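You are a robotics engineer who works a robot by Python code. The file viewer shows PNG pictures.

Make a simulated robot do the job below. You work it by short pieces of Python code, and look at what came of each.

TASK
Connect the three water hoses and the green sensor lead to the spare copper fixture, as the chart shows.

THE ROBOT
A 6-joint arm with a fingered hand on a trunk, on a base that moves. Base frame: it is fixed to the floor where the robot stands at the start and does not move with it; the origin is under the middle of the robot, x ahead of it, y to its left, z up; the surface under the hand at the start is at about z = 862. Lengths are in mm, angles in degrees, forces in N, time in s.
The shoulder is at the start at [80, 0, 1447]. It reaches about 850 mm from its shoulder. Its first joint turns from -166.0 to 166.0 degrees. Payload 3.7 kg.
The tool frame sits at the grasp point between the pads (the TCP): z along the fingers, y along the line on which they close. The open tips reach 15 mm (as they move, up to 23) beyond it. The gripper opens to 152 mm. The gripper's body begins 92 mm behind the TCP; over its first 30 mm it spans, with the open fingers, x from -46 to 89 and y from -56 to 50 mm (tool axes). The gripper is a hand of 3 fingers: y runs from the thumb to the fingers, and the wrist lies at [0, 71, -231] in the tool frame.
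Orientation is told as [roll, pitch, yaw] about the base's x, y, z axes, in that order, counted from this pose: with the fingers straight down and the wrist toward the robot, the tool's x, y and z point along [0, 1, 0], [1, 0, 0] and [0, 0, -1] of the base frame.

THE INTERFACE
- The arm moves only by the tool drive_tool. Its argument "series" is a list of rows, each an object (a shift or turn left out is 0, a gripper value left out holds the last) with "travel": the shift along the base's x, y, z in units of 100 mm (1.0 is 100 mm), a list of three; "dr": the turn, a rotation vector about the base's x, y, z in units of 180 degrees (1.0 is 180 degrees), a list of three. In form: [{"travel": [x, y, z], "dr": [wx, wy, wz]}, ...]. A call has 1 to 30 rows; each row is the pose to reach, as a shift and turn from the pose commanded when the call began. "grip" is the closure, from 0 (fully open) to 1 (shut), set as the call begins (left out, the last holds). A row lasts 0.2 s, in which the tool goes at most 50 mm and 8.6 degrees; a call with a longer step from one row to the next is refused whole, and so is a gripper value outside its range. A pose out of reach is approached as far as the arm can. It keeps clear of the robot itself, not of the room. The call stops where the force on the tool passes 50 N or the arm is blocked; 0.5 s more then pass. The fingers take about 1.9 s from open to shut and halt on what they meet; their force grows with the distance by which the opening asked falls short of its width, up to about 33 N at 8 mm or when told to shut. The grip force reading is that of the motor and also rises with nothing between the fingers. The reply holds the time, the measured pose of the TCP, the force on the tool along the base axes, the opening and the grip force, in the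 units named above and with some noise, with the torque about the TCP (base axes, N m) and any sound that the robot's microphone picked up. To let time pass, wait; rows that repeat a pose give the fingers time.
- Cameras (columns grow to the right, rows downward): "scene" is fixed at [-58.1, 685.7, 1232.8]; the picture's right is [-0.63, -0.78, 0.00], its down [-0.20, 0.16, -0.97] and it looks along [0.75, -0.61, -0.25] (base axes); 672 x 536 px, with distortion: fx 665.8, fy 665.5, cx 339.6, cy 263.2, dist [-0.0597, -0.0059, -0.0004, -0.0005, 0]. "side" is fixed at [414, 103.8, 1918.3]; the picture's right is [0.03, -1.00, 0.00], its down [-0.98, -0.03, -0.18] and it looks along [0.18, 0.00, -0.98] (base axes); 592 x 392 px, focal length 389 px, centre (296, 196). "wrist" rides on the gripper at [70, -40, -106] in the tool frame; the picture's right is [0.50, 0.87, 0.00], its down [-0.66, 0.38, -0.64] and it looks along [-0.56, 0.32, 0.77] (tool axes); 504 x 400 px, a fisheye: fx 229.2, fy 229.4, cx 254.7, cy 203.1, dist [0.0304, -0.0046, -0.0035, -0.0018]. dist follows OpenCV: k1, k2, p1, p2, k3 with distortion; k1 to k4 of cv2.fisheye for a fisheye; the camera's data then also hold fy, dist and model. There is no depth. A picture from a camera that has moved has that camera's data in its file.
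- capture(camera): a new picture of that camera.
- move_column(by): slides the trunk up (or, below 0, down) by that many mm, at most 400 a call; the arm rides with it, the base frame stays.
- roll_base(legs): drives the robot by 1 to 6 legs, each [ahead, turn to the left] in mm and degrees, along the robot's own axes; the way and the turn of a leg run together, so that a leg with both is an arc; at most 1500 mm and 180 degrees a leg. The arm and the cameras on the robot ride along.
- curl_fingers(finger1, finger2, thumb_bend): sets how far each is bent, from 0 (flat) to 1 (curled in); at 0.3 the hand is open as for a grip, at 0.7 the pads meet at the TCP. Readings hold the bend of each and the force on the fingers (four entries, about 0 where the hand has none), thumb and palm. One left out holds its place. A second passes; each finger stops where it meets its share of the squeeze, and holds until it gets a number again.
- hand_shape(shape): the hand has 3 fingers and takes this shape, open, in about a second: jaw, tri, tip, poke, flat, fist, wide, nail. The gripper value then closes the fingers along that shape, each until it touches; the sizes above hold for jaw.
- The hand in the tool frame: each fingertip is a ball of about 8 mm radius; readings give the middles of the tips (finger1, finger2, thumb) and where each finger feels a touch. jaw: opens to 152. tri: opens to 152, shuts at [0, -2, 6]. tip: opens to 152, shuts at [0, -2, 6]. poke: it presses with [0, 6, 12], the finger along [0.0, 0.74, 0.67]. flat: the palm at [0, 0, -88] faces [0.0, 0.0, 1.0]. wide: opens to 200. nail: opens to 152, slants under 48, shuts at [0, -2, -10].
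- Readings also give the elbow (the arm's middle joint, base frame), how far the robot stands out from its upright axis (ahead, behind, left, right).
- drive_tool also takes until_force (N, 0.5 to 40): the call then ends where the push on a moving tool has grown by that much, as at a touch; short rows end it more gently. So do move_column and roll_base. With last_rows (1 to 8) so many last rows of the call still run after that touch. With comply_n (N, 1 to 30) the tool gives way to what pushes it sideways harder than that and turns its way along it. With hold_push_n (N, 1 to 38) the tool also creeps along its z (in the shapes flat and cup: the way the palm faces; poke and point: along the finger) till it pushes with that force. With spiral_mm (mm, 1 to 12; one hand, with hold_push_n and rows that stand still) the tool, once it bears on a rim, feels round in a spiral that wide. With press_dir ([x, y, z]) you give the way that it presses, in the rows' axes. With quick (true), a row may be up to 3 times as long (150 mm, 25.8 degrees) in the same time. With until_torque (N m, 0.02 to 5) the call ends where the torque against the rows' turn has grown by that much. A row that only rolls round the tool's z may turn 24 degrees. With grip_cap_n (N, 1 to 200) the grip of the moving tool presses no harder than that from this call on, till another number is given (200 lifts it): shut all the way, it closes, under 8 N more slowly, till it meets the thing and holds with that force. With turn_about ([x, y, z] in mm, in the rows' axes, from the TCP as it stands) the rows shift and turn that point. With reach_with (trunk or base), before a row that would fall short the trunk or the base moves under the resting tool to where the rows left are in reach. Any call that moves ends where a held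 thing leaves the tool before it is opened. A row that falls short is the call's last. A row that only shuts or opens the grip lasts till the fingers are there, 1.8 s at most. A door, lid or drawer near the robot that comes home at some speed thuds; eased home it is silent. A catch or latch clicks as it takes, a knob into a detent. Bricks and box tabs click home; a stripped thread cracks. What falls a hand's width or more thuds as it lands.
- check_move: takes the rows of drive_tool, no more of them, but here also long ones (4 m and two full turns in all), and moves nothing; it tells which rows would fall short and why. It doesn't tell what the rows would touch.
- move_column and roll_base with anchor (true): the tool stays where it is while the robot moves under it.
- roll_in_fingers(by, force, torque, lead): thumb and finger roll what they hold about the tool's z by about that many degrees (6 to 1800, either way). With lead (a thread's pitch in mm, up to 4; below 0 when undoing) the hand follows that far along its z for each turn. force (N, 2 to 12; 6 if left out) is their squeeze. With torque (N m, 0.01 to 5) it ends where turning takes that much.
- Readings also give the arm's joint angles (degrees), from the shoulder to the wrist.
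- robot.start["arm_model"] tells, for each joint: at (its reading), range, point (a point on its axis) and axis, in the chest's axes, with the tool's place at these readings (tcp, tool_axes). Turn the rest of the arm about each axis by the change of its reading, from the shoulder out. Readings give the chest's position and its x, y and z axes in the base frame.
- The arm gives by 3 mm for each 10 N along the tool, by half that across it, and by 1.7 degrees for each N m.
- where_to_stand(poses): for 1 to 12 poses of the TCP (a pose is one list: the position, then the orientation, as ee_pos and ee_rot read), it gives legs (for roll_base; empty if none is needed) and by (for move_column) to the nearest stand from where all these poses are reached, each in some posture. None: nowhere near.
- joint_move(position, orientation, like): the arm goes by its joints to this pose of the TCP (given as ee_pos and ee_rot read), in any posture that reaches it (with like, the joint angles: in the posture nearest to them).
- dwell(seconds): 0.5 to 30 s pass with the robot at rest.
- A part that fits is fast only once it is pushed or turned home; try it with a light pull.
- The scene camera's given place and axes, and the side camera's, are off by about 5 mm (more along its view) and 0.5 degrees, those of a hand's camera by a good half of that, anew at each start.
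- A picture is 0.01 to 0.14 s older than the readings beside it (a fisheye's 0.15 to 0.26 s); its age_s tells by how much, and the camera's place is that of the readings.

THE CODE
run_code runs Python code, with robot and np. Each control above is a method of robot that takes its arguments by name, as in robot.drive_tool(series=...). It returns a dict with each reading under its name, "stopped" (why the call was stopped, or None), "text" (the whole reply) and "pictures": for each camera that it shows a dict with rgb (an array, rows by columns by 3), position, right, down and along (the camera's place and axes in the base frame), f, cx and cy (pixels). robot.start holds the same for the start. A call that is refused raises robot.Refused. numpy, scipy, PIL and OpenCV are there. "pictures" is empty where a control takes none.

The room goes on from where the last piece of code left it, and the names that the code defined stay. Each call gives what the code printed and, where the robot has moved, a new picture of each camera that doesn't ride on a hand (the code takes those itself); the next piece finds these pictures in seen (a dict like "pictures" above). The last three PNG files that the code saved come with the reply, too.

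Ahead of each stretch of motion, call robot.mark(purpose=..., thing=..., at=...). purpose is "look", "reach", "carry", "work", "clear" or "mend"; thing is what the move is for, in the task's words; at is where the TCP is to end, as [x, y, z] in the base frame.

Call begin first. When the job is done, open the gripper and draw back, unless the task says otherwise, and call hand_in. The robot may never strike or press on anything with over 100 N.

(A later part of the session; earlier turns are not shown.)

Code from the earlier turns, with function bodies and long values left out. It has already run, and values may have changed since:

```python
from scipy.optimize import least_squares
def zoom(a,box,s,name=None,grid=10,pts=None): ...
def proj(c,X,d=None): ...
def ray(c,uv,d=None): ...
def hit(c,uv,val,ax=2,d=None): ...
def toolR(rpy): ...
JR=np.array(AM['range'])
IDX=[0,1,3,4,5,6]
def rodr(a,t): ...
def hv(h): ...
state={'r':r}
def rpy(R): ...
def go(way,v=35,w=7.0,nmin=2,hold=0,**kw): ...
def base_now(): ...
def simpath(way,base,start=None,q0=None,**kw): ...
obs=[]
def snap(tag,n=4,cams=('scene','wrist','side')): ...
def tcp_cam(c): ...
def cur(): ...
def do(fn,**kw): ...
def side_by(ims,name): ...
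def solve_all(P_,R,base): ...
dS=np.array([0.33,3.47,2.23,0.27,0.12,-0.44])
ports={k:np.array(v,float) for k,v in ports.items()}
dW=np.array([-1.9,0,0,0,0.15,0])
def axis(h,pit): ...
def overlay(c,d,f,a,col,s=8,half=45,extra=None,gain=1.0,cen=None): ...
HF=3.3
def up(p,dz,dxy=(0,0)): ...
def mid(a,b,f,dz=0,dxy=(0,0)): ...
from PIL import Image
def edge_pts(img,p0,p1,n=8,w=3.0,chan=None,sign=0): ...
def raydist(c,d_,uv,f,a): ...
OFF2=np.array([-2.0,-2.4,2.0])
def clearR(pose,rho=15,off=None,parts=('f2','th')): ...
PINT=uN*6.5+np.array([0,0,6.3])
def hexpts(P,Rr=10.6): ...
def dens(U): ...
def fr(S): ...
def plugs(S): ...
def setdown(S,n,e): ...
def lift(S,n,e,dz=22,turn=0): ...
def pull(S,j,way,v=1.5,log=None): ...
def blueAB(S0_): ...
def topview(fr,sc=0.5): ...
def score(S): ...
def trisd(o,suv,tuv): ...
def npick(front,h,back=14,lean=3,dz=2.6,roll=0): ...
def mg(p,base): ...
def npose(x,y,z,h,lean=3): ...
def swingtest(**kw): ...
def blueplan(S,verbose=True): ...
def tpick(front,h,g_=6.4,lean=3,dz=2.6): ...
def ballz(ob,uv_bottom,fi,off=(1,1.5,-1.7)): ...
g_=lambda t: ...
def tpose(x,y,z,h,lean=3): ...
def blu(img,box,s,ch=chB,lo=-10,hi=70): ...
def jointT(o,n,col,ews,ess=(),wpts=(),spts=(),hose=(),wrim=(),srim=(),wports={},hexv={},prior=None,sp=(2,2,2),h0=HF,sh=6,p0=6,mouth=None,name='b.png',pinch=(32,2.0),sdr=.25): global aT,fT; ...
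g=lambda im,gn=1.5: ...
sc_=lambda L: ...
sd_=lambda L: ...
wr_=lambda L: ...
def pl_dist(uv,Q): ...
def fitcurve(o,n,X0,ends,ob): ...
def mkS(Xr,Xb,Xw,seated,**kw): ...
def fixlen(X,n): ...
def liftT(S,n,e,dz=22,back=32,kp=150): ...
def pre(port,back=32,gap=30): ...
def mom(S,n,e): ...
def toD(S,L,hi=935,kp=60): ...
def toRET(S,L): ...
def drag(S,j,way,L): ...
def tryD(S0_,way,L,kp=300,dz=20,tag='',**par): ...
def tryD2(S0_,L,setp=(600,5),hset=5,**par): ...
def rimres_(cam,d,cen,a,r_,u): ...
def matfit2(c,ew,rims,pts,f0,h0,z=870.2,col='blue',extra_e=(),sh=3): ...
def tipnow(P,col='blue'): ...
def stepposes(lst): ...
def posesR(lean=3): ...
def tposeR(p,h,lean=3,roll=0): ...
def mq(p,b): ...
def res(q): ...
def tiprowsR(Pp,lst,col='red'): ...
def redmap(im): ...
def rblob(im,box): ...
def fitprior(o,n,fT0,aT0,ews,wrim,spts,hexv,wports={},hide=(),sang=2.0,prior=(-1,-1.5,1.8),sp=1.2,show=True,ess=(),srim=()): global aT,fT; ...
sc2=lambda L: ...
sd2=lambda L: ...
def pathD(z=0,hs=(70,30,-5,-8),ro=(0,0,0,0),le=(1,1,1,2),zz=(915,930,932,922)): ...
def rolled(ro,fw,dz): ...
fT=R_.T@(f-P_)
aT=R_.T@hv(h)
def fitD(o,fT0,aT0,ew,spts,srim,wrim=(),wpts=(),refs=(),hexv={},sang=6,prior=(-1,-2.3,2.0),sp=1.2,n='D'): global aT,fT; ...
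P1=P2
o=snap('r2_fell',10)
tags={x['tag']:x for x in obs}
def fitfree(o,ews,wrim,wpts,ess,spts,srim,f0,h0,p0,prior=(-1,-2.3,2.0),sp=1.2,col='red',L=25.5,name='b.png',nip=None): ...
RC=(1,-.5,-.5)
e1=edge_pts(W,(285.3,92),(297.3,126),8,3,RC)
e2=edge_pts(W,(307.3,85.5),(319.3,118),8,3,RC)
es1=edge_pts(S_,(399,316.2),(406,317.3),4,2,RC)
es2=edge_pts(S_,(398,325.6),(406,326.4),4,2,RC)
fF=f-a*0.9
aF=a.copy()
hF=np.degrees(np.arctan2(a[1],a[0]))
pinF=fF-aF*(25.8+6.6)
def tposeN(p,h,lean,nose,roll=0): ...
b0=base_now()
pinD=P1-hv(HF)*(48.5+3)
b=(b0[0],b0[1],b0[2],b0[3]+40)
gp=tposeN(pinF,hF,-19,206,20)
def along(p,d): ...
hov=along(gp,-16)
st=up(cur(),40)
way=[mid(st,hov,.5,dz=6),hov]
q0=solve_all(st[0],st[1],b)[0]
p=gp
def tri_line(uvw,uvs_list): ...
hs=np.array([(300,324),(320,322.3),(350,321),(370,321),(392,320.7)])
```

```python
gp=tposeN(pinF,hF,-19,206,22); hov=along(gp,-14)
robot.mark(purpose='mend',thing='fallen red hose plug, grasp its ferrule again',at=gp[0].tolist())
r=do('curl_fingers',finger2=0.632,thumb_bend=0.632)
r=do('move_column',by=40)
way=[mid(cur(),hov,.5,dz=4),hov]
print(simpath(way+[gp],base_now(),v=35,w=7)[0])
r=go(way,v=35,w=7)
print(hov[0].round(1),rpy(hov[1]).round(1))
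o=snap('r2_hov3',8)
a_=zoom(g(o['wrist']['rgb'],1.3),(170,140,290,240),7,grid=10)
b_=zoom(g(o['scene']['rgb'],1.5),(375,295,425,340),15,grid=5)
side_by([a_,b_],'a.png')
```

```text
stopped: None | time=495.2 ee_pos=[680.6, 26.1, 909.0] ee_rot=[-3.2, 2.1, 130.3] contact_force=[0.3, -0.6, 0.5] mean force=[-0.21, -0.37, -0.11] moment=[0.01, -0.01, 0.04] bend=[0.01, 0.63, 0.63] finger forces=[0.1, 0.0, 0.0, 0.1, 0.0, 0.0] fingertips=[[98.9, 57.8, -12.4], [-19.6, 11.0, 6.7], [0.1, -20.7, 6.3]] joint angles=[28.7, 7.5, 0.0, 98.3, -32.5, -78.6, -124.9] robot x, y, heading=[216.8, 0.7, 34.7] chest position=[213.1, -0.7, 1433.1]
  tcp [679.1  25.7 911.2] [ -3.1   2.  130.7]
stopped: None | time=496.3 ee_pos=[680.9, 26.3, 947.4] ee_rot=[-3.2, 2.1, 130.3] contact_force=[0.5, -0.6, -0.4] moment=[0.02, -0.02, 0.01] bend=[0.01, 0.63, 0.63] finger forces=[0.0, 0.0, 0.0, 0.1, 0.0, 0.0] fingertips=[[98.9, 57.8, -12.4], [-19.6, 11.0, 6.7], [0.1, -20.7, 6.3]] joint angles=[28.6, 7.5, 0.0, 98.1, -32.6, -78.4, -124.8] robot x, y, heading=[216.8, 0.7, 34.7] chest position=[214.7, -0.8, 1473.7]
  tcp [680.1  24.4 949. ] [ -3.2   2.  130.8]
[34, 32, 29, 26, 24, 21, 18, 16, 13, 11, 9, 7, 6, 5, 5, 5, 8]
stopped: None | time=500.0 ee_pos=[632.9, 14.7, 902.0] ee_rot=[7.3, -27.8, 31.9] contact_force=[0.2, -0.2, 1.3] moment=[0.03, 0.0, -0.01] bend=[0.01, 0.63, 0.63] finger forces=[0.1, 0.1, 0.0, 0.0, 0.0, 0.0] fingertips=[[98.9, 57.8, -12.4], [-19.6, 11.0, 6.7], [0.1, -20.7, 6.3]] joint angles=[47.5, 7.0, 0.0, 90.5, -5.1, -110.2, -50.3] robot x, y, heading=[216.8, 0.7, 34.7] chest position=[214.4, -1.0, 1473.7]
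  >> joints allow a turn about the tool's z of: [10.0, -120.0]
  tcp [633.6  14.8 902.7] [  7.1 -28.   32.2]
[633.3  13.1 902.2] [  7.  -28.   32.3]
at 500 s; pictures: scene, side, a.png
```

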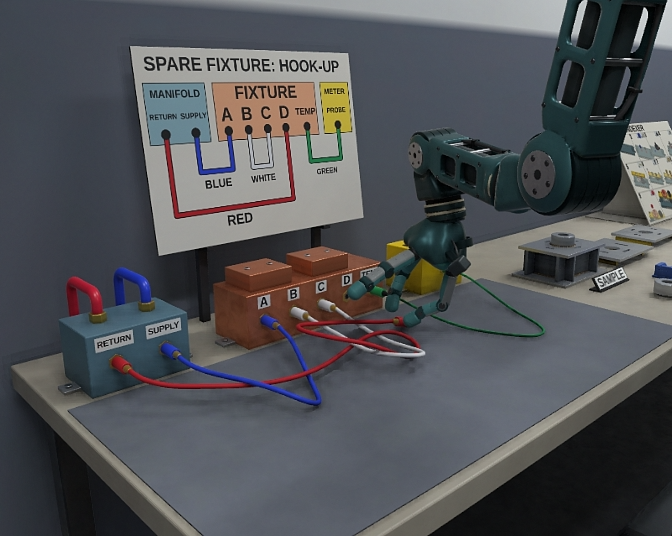

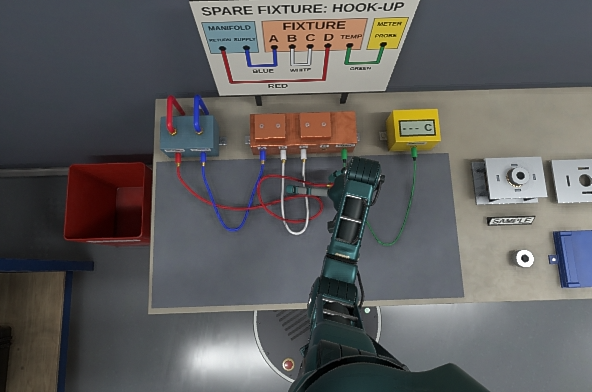

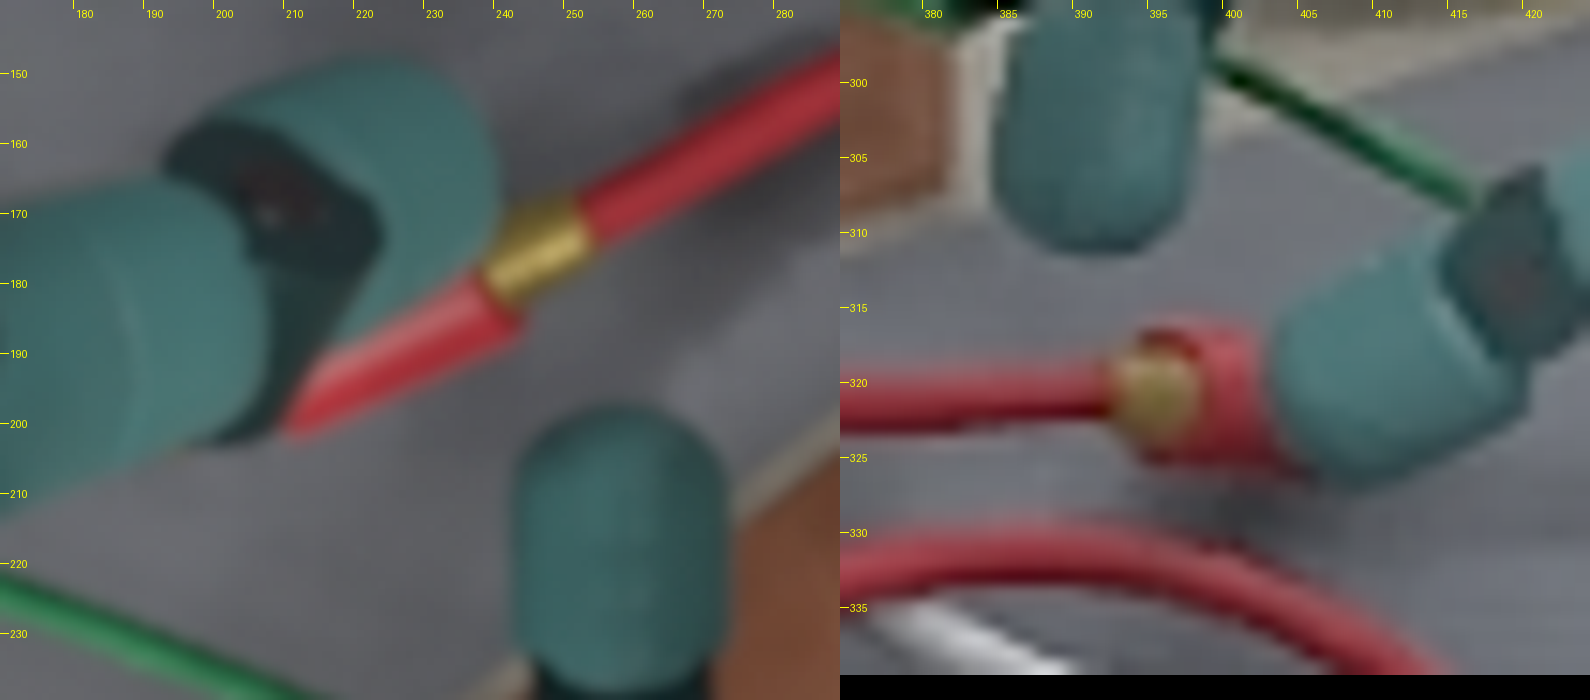

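```python
o_fell=tags.get('r2_fell') or [x for x in obs if x['tag']=='r2_fell'][-1]
c=o['wrist']; W=c['rgb']
print('pred end',proj(c,fF-aF*36.2,dW),'rear',proj(c,fF-aF*25.8,dW))
eb=edge_pts(W,(214,202),(242,189),8,3,RC); h1=edge_pts(W,(255,166.3),(268,158.8),4,2.5,RC); h2=edge_pts(W,(257,174.5),(270,166.8),4,2.5,RC)
print(eb.round(1).tolist(),h1.round(1).tolist(),h2.round(1).tolist())
def toparc(c,uv,f,a,r_):
    p,v=ray(c,uv,dW); A=np.array([v,-a]).T; t=np.linalg.lstsq(A,f-p,rcond=None)[0]; X0=p+v*t[0]; dist=np.linalg.norm(X0-(f+a*t[1]))
    X=p+v*(t[0]-np.sqrt(max(r_**2-dist**2,0))/np.sqrt(1-(v@a)**2)); return (f-X)@a
def res(q):
    f=q[:3]; a=axis(q[3],q[4]); f1=f+q[5:8]; off=-q[8:11]; c1=o_fell['wrist']
    R=[q[5:8]/1.2,(q[8:11]-OFF2)/1.2,[(q[4]+17)/2]]
    R.append([(raydist(c,dW,u,f,a)-7.4)/.2 for u in eb])
    R.append([(raydist(c,dW,u,f,a)-3.3)/.5 for u in np.r_[h1[:2],h2[:2]]])
    R.append([(toparc(c,(238.2,180),f,a,7.4)-25.8)/.5,(toparc(c,(253.3,171.3),f,a,3.6)-36.2)/.5])
    R.append([(raydist(c1,dW,u,f1,a)-7.4)/.2 for u in np.r_[e1,e2]])
    R.append([(toparc(c1,uv,f1,a,r_)-s_)/.5 for uv,r_,s_ in [((286,62),2,-16),((295,85.8),7.4,0),((310,126.3),7.4,25.8),((315,141.8),3.6,36.2)]])
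    R.append([(raydist(o['scene'],dS,u,f+off,a)-7.3)/.5 for u in np.r_[es1,es2]])
    R.append((proj(o['scene'],f-a*25.8+off,dS)[0]-(396,320.7))/.7); R.append((proj(o['scene'],f+a*15+off,dS)[0]-(412,322.7))/.8)
    return np.concatenate(R)
s=least_squares(res,np.r_[fF,hF,-17,0,0,0,OFF2]+1e-3); q=s.x; print(q.round(1),np.sqrt(np.diag(np.linalg.inv(s.jac.T@s.jac))).round(1),np.std(s.fun))
fG=q[:3]; aG=axis(q[3],q[4]); pinG=fG-aG*(25.8+6.5); print(pinG,pinF)
P_,R_=cur(); print('pinch in tool',R_.T@(pinG-P_),'axis in tool',R_.T@aG,np.degrees(np.arctan2(*(R_.T@aG)[[1,0]]))%360)
overlay(c,dW,fG,aG,'red',s=8,half=50,extra=[(fG-aG*36.2,3.6,'cyan')],gain=1.3).save('a.png')
```

```text
pred end [[253.22 174.93]] rear [[239.54 181.28]]
[[213.8, 201.6], [217.8, 199.6], [221.8, 197.9], [225.8, 196.1], [229.8, 194.2], [233.8, 192.4], [237.9, 190.5], [241.9, 188.8]] [[254.8, 165.9], [259.2, 163.5], [263.6, 161.2], [267.8, 158.5]] [[256.8, 174.2], [261.3, 171.9], [265.8, 169.5], [270.2, 167.2]]
[642.2 -14.5 870.4 -85.9 -18.1   0.8  -1.2  -0.6  -1.8  -1.3   0.6] [0.8 0.3 0.7 0.4 0.5 0.8 0.5 0.8 1.  1.  0.6] 0.551961777998603
[640.01  16.08 880.46] [640.82  14.16 882.26]
pinch in tool [-5.04 -5.02 22.05] axis in tool [-0.84 -0.54 -0.04] 212.72238072068825
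at 500 s; pictures: a.png
```

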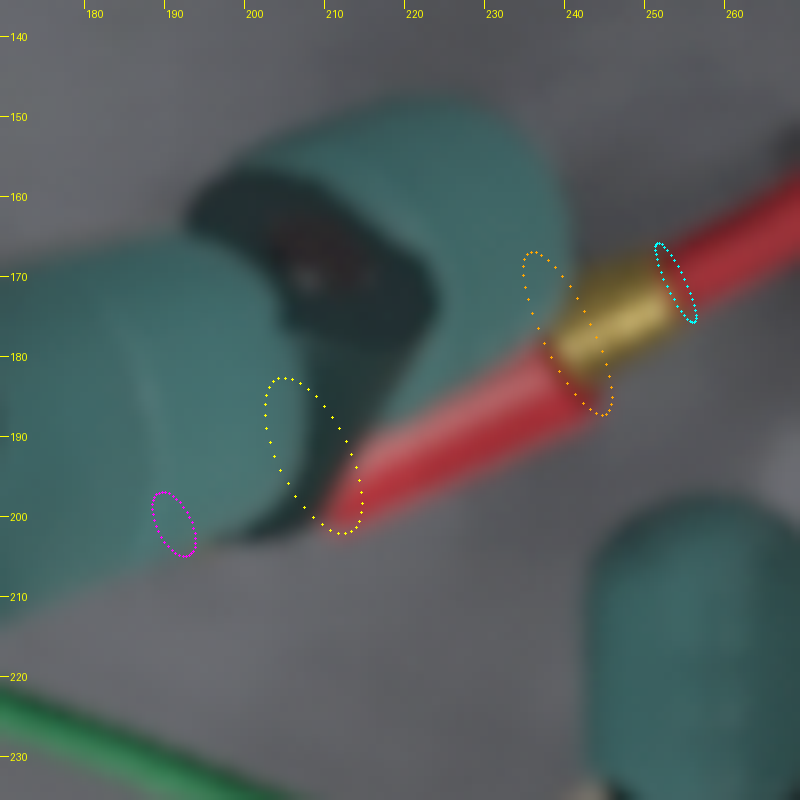

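```python
def Rgen2(h,lean,nose,roll=0):
    yaw=h-(90-nose); R=toolR([0,0,yaw]); lat=hv(h+90)
    return rodr(lat,-np.radians(lean))@rodr(hv(h),np.radians(roll))@R
def tposeN(p,h,lean,nose,roll=0,pin=None):
    R=Rgen2(h,lean,nose,roll); return (np.array(p,float)-R@(PINT if pin is None else pin),R)
hG=q[3]
for lean in (-20,-16):
  for roll in (13,16,19,22):
    p=tposeN(pinG,hG,lean,207,roll); print(lean,roll,rpy(p[1]).round(1),mq(p,base_now()),'th',(p[0]+p[1]@np.array([0,-20.7,6.3])).round(1),'th.65',(p[0]+p[1]@np.array([0,-17,6.3])).round(1))
print(state['r']['joint angles'], solve_all(cur()[0],cur()[1],base_now())[0].round(1))
```

```text
-20 13 [ 12.8 -20.1  26.5] e77 w0 r126 th [622.5  13.5 875.6] th.65 [625.6  15.  876.9]
-20 16 [ 11.7 -22.7  25.9] e81 w2 r127 th [622.7  13.8 874.8] th.65 [625.8  15.3 876.2]
-20 19 [ 10.6 -25.3  25.4] e83 w4 r127 th [623.   14.1 873.9] th.65 [626.   15.6 875.5]
-20 22 [  9.4 -28.   24.8] e86 w6 r128 th [623.3  14.5 873.1] th.65 [626.3  15.8 874.8]
-16 13 [  8.9 -18.5  27.8] e79 w0 r128 th [622.5  13.1 875.7] th.65 [625.6  14.8 876.9]
-16 16 [  7.7 -21.2  27.4] e82 w2 r129 th [622.8  13.4 874.9] th.65 [625.8  15.  876.2]
-16 19 [  6.5 -23.8  27.1] e85 w4 r130 th [623.   13.7 874. ] th.65 [626.   15.2 875.5]
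-16 22 [  5.3 -26.5  26.8] e88 w7 r131 th [623.3  13.9 873.1] th.65 [626.3  15.4 874.8]
[47.5, 7.0, 0.0, 90.5, -5.1, -110.2, -50.3] [  47.6    6.8   90.6   -5.1 -109.9  -50.5]
at 500 s; pictures: none, as the robot has not moved
```

```python
gp=tposeN(pinG,hG,-19,207,20)
robot.mark(purpose='reach',thing='red hose plug, by its ferrule',at=gp[0].tolist())
r=go([along(gp,-6),gp],v=6,w=3,hold=1)
print(gp[0].round(1),rpy(gp[1]).round(1))
o=snap('r2_down3',8); c=o['wrist']
P_,R_=cur(); print('pinch in tool',R_.T@(pinG-P_),'nose',np.degrees(np.arctan2(*(R_.T@aG)[[1,0]]))%360,(R_.T@aG)[2])
print('target rear px',proj(c,P_+R_@PINT+aG*6.5,dW),'end',proj(c,P_+R_@PINT-aG*3.9,dW))
a_=overlay(c,dW,P_+R_@PINT+aG*32.3,aG,'red',s=8,half=50,extra=[(P_+R_@PINT-aG*3.9,3.6,'cyan')],gain=1.3)
b_=zoom(g(o['scene']['rgb'],1.5),(375,295,425,340),15,grid=5)
side_by([a_,b_],'a.png')
```

```text
stopped: None | time=501.2 ee_pos=[637.6, 21.1, 886.7] ee_rot=[9.4, -25.5, 25.2] contact_force=[-0.3, 0.0, 0.1] moment=[0.0, 0.01, 0.03] bend=[0.01, 0.63, 0.63] finger forces=[0.0, 0.1, 0.1, 0.0, 0.1, 0.0] fingertips=[[98.9, 57.8, -12.4], [-19.6, 11.0, 6.7], [0.1, -20.7, 6.3]] joint angles=[46.2, 8.6, 0.0, 85.3, -3.3, -110.1, -42.8] robot x, y, heading=[216.8, 0.7, 34.7] chest position=[214.6, -0.9, 1473.7]
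  >> joints allow a turn about the tool's z of: [20.0, -120.0]
  tcp [637.4  21.1 887.8] [  9.2 -25.6  25.5]
[637.9  20.1 888.3] [  9.2 -25.8  25.6]
pinch in tool [-6.69 -3.02  5.74] nose 206.5368731164218 -0.01345391077624888
target rear px [[241.67 193.76]] end [[255.53 186.09]]
at 501 s; pictures: scene, side, a.png
```

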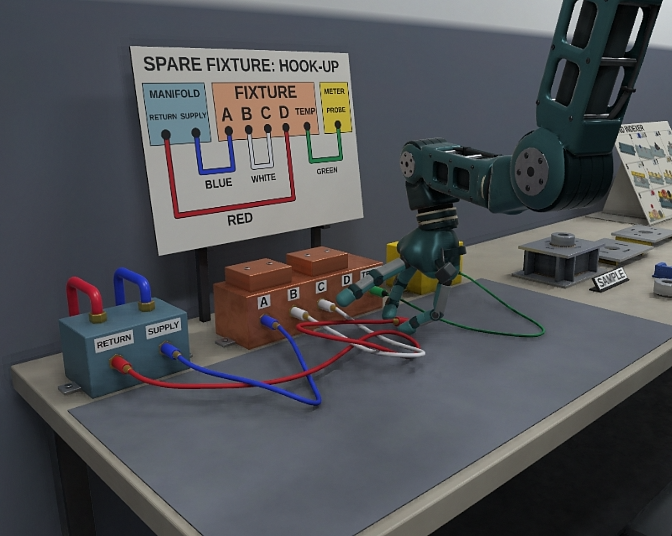

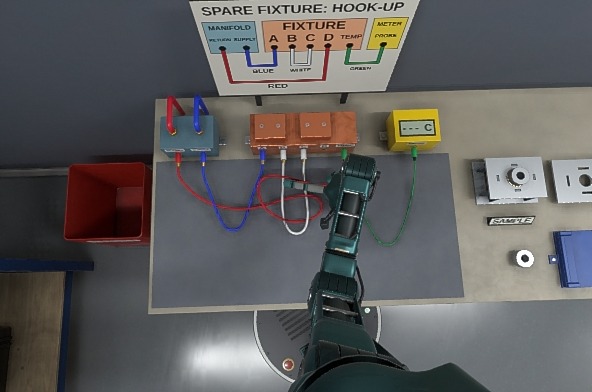

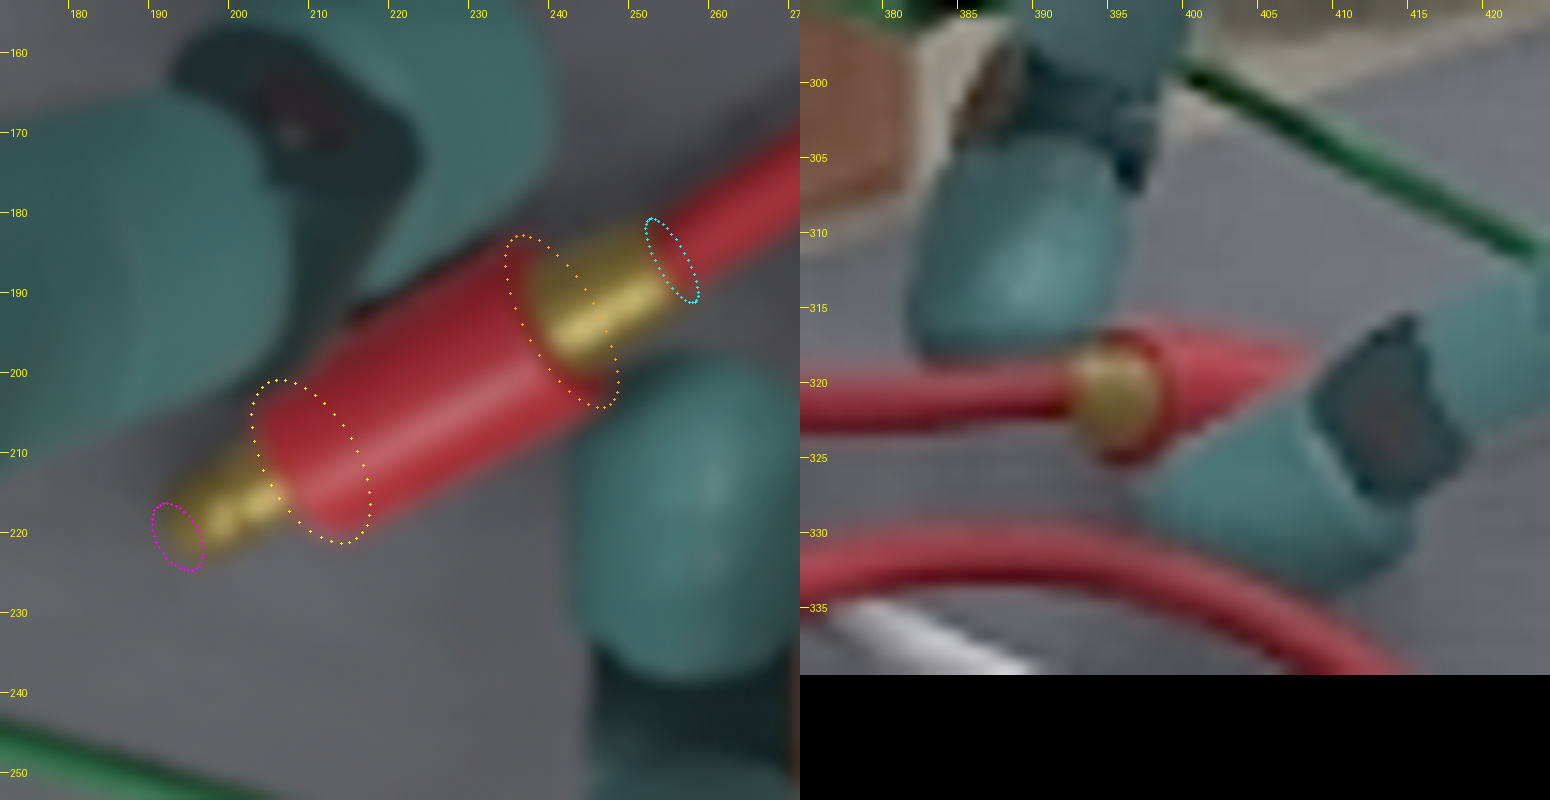

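```python
r=do('curl_fingers',finger2=0.695,thumb_bend=0.695)
o=snap('r2_closed3',8); c=o['wrist']; P_,R_=cur()
a_=overlay(c,dW,P_+R_@PINT+aG*32.3,aG,'red',s=8,half=50,extra=[(P_+R_@PINT-aG*3.9,3.6,'cyan')],gain=1.3)
b_=zoom(g(o['scene']['rgb'],1.5),(375,295,425,340),15,grid=5)
side_by([a_,b_],'a.png')
```

```text
stopped: None | time=502.4 ee_pos=[637.5, 21.0, 886.9] ee_rot=[9.3, -25.5, 25.2] contact_force=[0.8, -0.4, 1.0] mean force=[0.03, -0.14, 0.24] moment=[0.0, -0.02, 0.02] bend=[0.01, 0.68, 0.69] finger forces=[0.1, 8.3, 0.0, 0.0, 7.8, 0.1] fingertips=[[98.9, 57.8, -12.4], [-9.3, 5.9, 5.9], [-0.6, -11.9, 5.1]] joint angles=[46.2, 8.6, 0.0, 85.3, -3.3, -110.1, -42.9] robot x, y, heading=[216.8, 0.7, 34.7] chest position=[214.5, -0.9, 1473.7]
  >> touch: [-, [-7.5, 0.7, 6.5], [-2.7, -6.2, 5.0]]
  tcp [637.3  21.  888. ] [  9.2 -25.6  25.6]
at 502 s; pictures: scene, side, a.png
```

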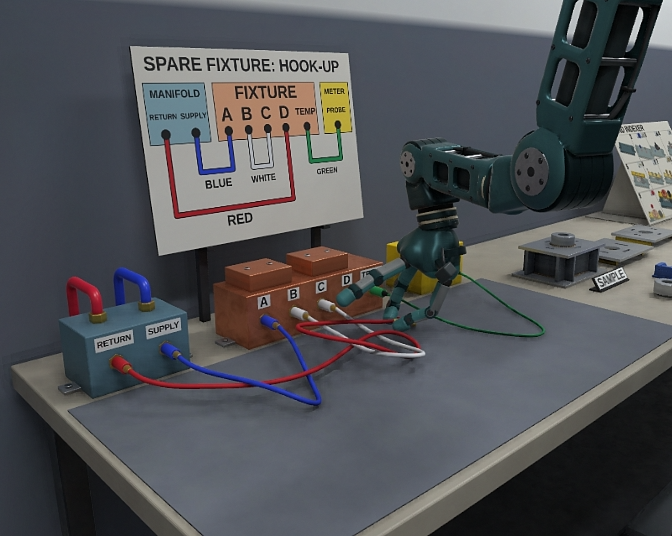

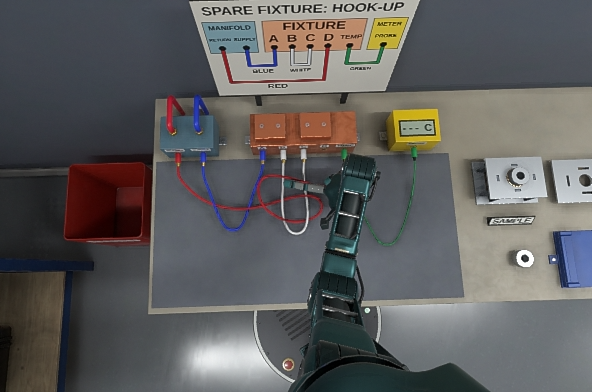

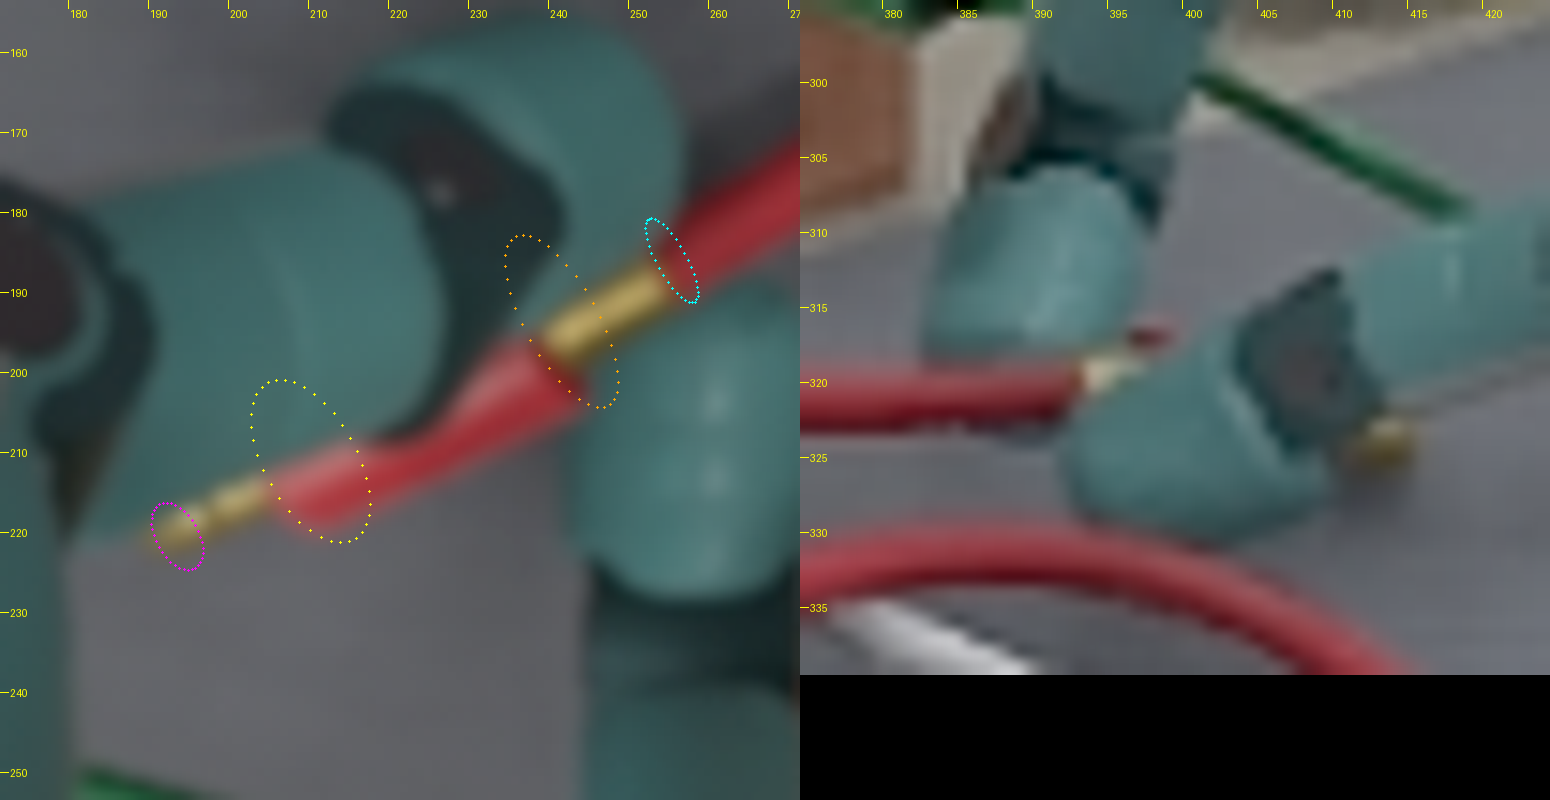

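```python
pA=tposeN(pinG+[-2,1,14],hG+4,-14,207,19)
pB=tposeN((631,21,908),-58,-7,208,13)
pC=tposeN((642,24,907),-18,-4,210,5)
pD=tposeN(P1-hv(HF)*(49+13)+[0,0,0.5],HF,0,212,0)
way=[pA,pB,pC,pD]
print(simpath(way,base_now(),v=22,w=6)[0],clearR(pD,rho=8))
for p in way: print('f1',(p[0]+p[1]@np.array([98.9,57.8,-12.4])).round(0),'tip',(p[0]+p[1]@(PINT+49*np.array([np.cos(np.radians(210)),np.sin(np.radians(210)),0]))).round(0))
robot.mark(purpose='carry',thing='red hose plug to port D',at=pD[0].tolist())
r=go(way,v=22,w=6)
o=snap('r2_pre3',8)
a_=zoom(g(o['wrist']['rgb'],1.4),(165,165,275,250),8,grid=10)
b_=zoom(g(o['scene']['rgb'],1.6),(338,280,388,320),15,grid=5)
side_by([a_,b_],'a.png')
Image.fromarray(g(o['wrist']['rgb'],1.3)).resize((1008,800),Image.BICUBIC).save('b.png')
```

```text
[3, 1, 1, 1, 1, 2, 3, 5, 7, 10, 12, 15, 18, 20, 24, 27, 31, 34, 37] {'f2': 37.2, 'th': 34.6}
f1 [623. 128. 943.] tip [642. -30. 882.]
f1 [569. 121. 942.] tip [655. -21. 902.]
f1 [528.  60. 934.] tip [688.   9. 904.]
f1 [555.  13. 920.] tip [725.  28. 901.]
stopped: None | time=506.7 ee_pos=[671.4, 21.5, 907.2] ee_rot=[-0.2, 0.0, 124.9] contact_force=[0.1, 1.2, 0.0] moment=[0.01, 0.0, -0.01] bend=[0.01, 0.68, 0.69] finger forces=[0.0, 7.5, 0.0, 0.1, 7.7, 0.0] fingertips=[[98.9, 57.8, -12.4], [-10.2, 5.7, 6.7], [-0.6, -11.9, 5.1]] joint angles=[28.4, 9.0, 0.0, 87.9, -35.1, -77.4, -117.1] robot x, y, heading=[216.8, 0.7, 34.7] chest position=[214.6, -0.8, 1473.7]
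  >> touch: [-, [-8.3, 1.9, 6.0], [-4.5, -6.7, 4.8]]
  >> joints allow a turn about the tool's z of: [70.0, -40.0]
  tcp [670.3  21.7 907.5] [ -0.2  -0.2 125.2]
at 507 s; pictures: scene, side, a.png, b.png
```

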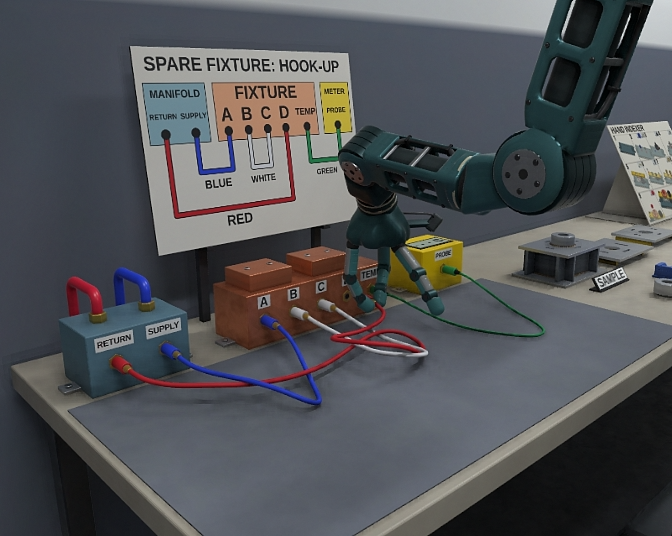

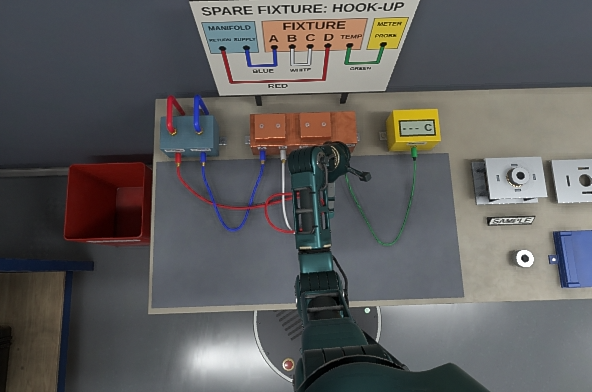

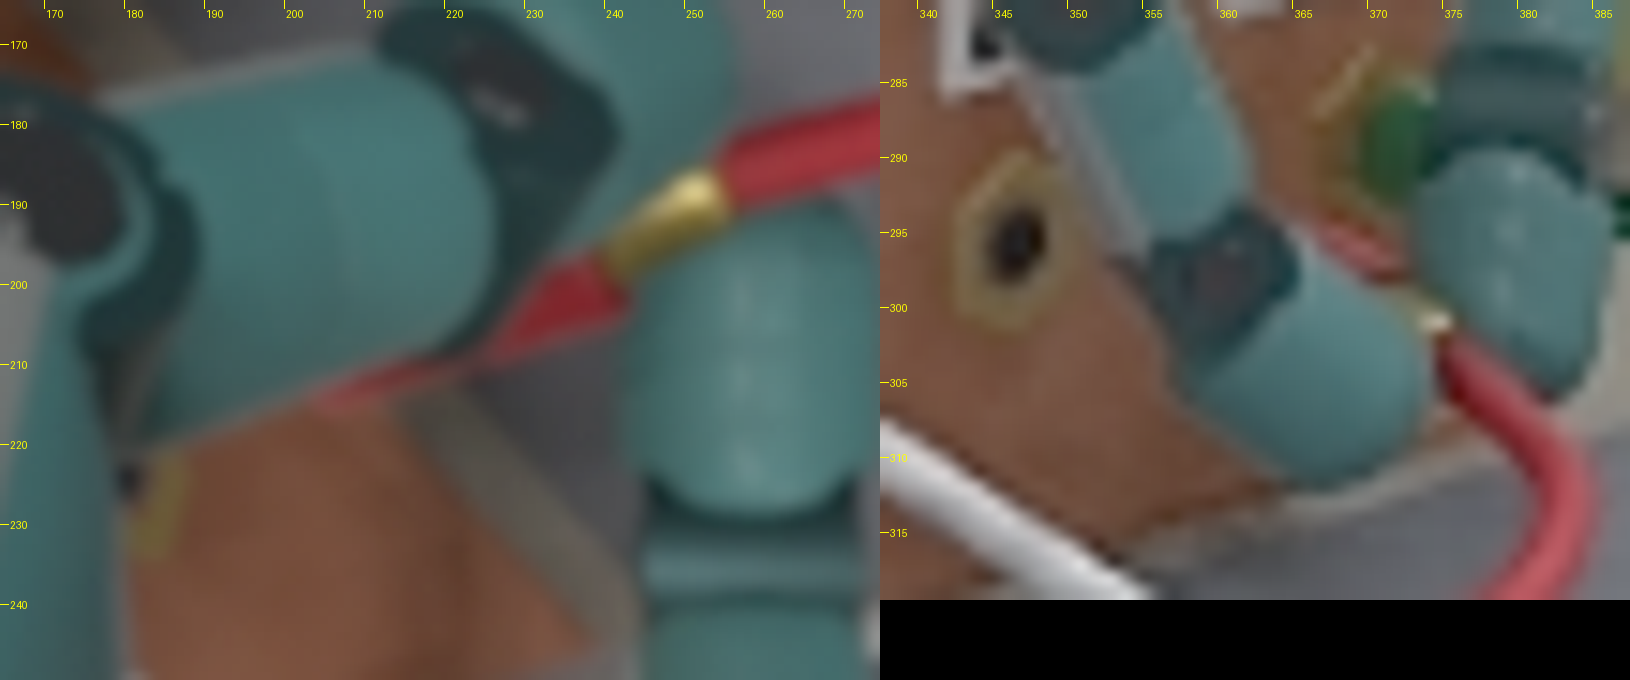

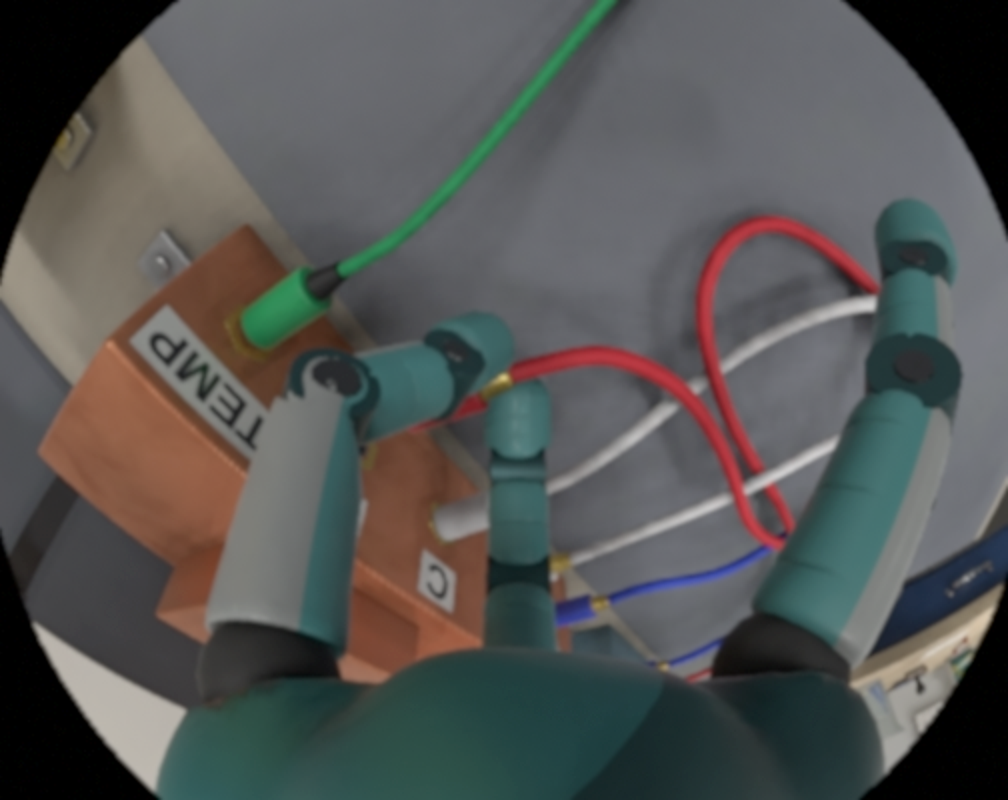

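```python
o=snap('r2_pre3b',14)
a_=zoom(g(o['wrist']['rgb'],1.7),(170,200,225,245),14,grid=5)
b_=zoom(g(o['wrist']['rgb'],1.5),(220,175,275,220),14,grid=5)
side_by([a_,b_],'a.png')
a_=zoom(g(o['wrist']['rgb'],1.7),(105,130,175,185),11,grid=5)
b_=zoom(g(o['wrist']['rgb'],1.5),(200,240,270,305),11,grid=5)
side_by([a_,b_],'b.png')
zoom(g(o['scene']['rgb'],1.8),(350,286,386,312),35,'c.png',grid=2)
```

```text
at 507 s; pictures: a.png, b.png, c.png
```

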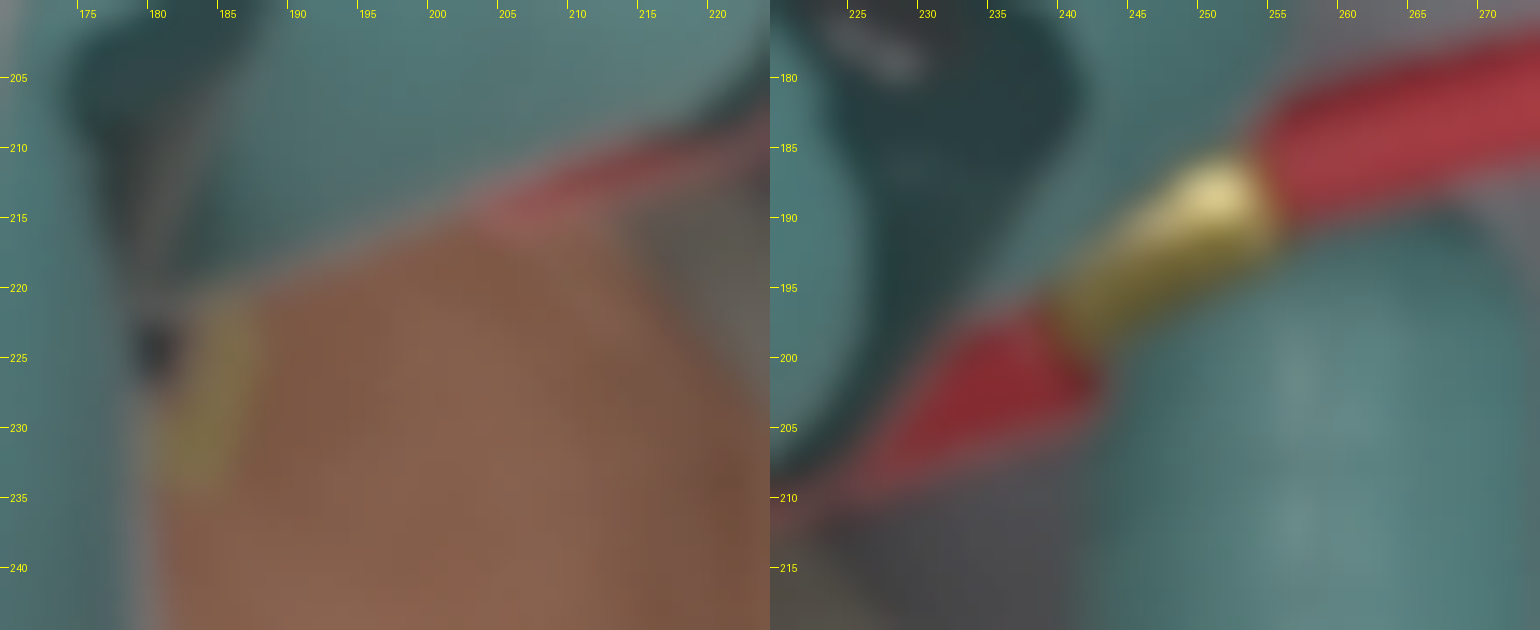

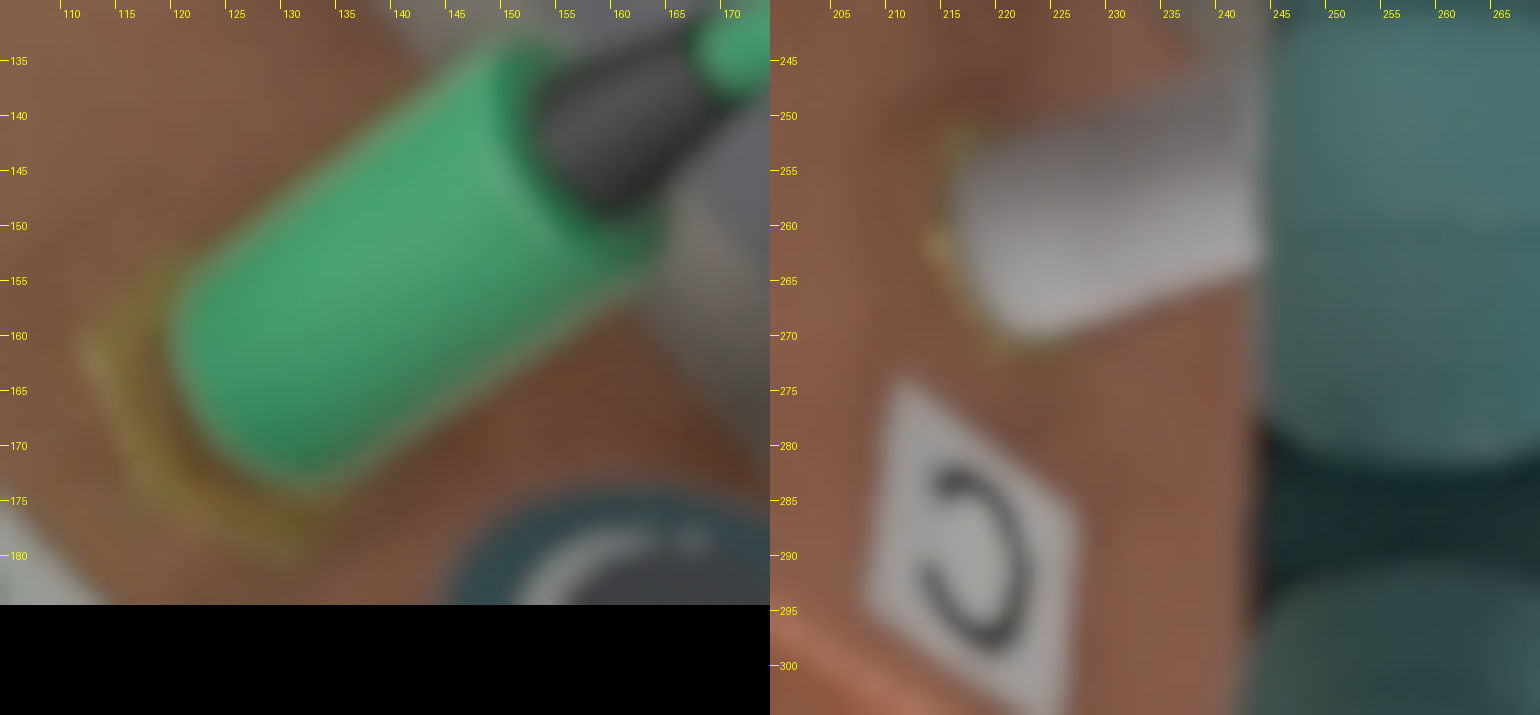

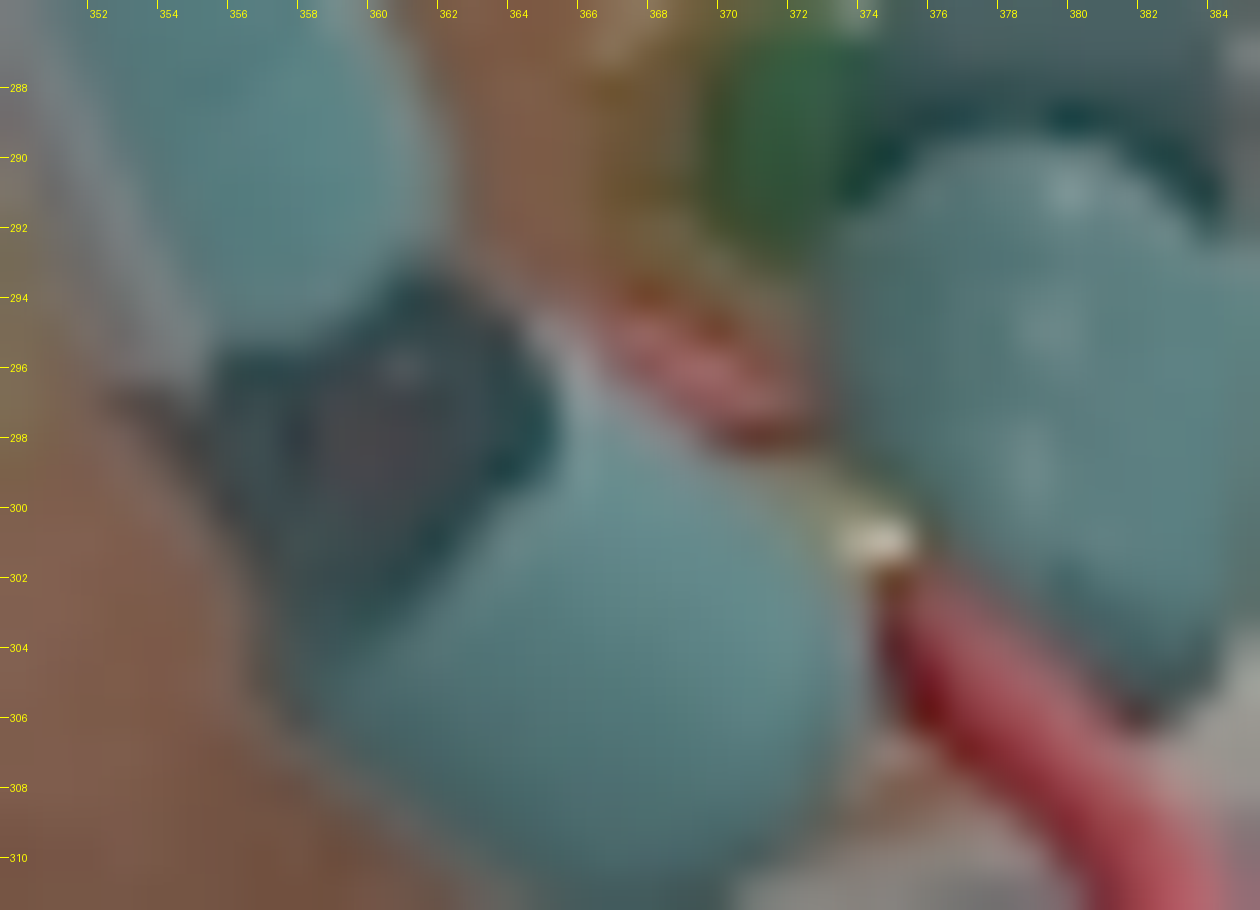

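```python
def fitE(o,ew,arcs,ess,spts,dverts=(),dhole=(),hexv={},carcs=(),srim=(),wrim=(),nose0=214,sn=5,rl0=-0.5,srl=3,prior=(-1,-2.3,2.0),sp=1.5,pin0=None,spin=(1.2,.8,1.0),name='b.png',n='D',wpts=()):
    global fT,aT
    c=o['wrist']; P_,R_=tcp_cam(c)
    a0=np.array([np.cos(np.radians(210)),np.sin(np.radians(210)),0]); l0=np.cross([0,0,1.],a0)
    pin0=np.array([-6.0,-3.0,5.8]) if pin0 is None else pin0
    def un(q):
        a=axis(q[3],q[4]); return pin0+q[5]*a0+q[6]*l0+[0,0,q[7]]+32.5*a,a
    def res(q):
        d_=q[:3]; ft,at=un(q); f=P_+R_@ft; a=R_@at; off=-d_+q[8:11]; A=axis(HF,0)
        R=[(d_-np.array(prior))/sp,[(q[3]-nose0)/sn,(q[4]-rl0)/srl],q[5:8]/np.array(spin),q[8:11]/.7,[(raydist(c,dW,u,f,a)-7.4)/.25 for u in ew]]
        R.append([(toparc(c,uv,f,a,r_)-s_)/sg for uv,r_,s_,sg in arcs])
        for s_,r_,uv,sg in wrim: R.append([rimres_(c,dW,f-a*s_,a,r_,np.array(uv))/sg])
        for s_,uv,sg in wpts: R.append((proj(c,f-a*s_,dW)[0]-np.array(uv))/sg)
        R.append([(raydist(o['scene'],dS,u,f+off,a)-7.3)/.6 for u in ess])
        for s_,r_,uv,sg in srim: R.append([rimres_(o['scene'],dS,f-a*s_+off,a,r_,np.array(uv))/sg])
        for s_,uv,sg in spts: R.append((proj(o['scene'],f-a*s_+off,dS)[0]-np.array(uv))/sg)
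        uv=proj(c,hexpts(ports[n]+d_,10.6),dW)
        for v in dverts: R.append((uv[np.argmin(np.linalg.norm(uv-v,axis=1))]-v)/.7)
        for v in dhole: R.append([rimres_(c,dW,ports[n]+d_,A,4.3,np.array(v))/.7])
        for v in carcs: R.append([rimres_(c,dW,ports['C']+d_,A,7.4,np.array(v))/1.0])
        for k,vs in hexv.items():
            uv=proj(c,hexpts(ports[k]+d_+A*1.5,10.6),dW)
            for v in vs: R.append((uv[np.argmin(np.linalg.norm(uv-v,axis=1))]-v)/1.3)
        return np.concatenate(R)
    s=least_squares(res,np.r_[prior,nose0,rl0,np.zeros(6)]+1e-3); q=s.x; fT,aT=un(q); cov=np.linalg.inv(s.jac.T@s.jac)
    def tipf(q): ft,at=un(q); e=P_+R_@(ft+16*at)-ports[n]-q[:3]; return np.array([e@hv(HF),e@hv(HF+90),e[2]])
    G=np.array([(tipf(q+1e-3*np.eye(11)[k])-tipf(q))/1e-3 for k in range(11)]).T; P=ports[n]+q[:3]; a=R_@aT; f=P_+R_@fT
    print('q',q.round(1),'rms %.2f'%np.std(s.fun)); print('tip',tipf(q).round(1),'sd',np.sqrt(np.diag(G@cov@G.T)).round(1),'head %.1f pitch %.1f'%(np.degrees(np.arctan2(a[1],a[0])),np.degrees(np.arcsin(a[2]))))
    print('res',s.fun[11:].round(1))
    off=-q[:3]+q[8:11]; ex=[(f-a*36.2,3.6,'cyan'),(P,4.3,'lime'),(P,9.9,'lime')]
    if name: side_by([overlay(c,dW,f,a,'red',s=8,half=50,gain=1.4,extra=ex),overlay(o['scene'],dS,f+off,a,'red',s=17,half=24,gain=1.5,extra=[(e[0]+off,e[1],e[2]) for e in ex])],name)
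    return P
W=o['wrist']['rgb']
ew=np.r_[edge_pts(W,(207,216.3),(212,214.6),2,1.8,RC),edge_pts(W,(227,209.7),(240,205.3),4,2.5,RC)]; print(ew.round(1).tolist())
kw=dict(ew=ew,arcs=[((240,199),4.6,25.8,.5),((254.5,188),3.6,36.2,.5)],ess=[np.array(u) for u in [(367.5,293.9),(370,295.0)]],spts=[(36.2,(375.7,303.3),.8)],
        wrim=[(0,7.4,(203.3,215),1.0)],wpts=[(37.5,(257.5,186),1.0)],srim=[(25.8,7.4,(371,297.2),.8)])
dv=[np.array((188.3,223)),np.array((185,234.7))]; dh=[(182.3,225),(181.5,228)]
hx={'TEMP':[np.array(v) for v in [(111.3,160),(117.5,175),(131,180.7)]]}; ca=[(216,258),(218,266),(222,270)]
print('TEMP only'); fitE(o,hexv=hx,name=None,**kw)
print('D only'); fitE(o,dverts=dv,dhole=dh,name=None,**kw)
print('all'); P3=fitE(o,dverts=dv,dhole=dh,hexv=hx,carcs=ca,**kw)
```

```text
[[206.9, 216.1], [211.9, 214.4], [227.2, 210.3], [231.3, 208.2], [235.6, 206.6], [240.0, 205.3]]
TEMP only
q [ -0.9  -2.7   0.3 219.2  -2.6  -0.    0.7  -0.2  -0.3  -0.3   0. ] rms 0.56
tip [-12.8  -7.6   5.1] sd [0.8 1.  1.1] head -4.1 pitch 2.7
res [-0.3 -0.5  1.8 -0.2 -0.5 -0.2 -0.6  0.1  0.1 -0.1  0.8  0.2  0.4 -0.6 -0.3 -0.5  0.2  0.1 -0.1  0.5 -0.3  0.4]
D only
q [ -0.9  -2.1   0.6 219.2  -2.6  -0.    0.7  -0.2  -0.2  -0.2   0.1] rms 0.67
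tip [-12.8  -8.3   4.7] sd [0.6 0.9 1.1] head -4.1 pitch 2.6
res [-0.3 -0.5  1.8 -0.2 -0.6 -0.2 -0.6  0.1  0.1 -0.1  0.8  0.1  0.4 -0.4 -0.1 -0.4 -0.2  1.9  0.3 -0.2 -0.5  1.5]
all
q [ -1.4  -2.6   1.  219.4  -2.8  -0.1   0.9  -0.4  -0.3  -0.4   0.2] rms 0.65
tip [-12.4  -8.1   4.7] sd [0.5 0.9 1.1] head -4.3 pitch 2.9
res [-0.3 -0.5  1.8 -0.2 -0.6 -0.2 -0.6  0.  -0.  -0.1  0.8  0.2  0.5 -0.5 -0.4 -0.3 -0.2  1.5  0.3 -0.5 -0.4  1.8 -0.2  0.   0.4  0.3  0.5  0.   0.9 -0.1  0.8]
at 507 s; pictures: b.png
```

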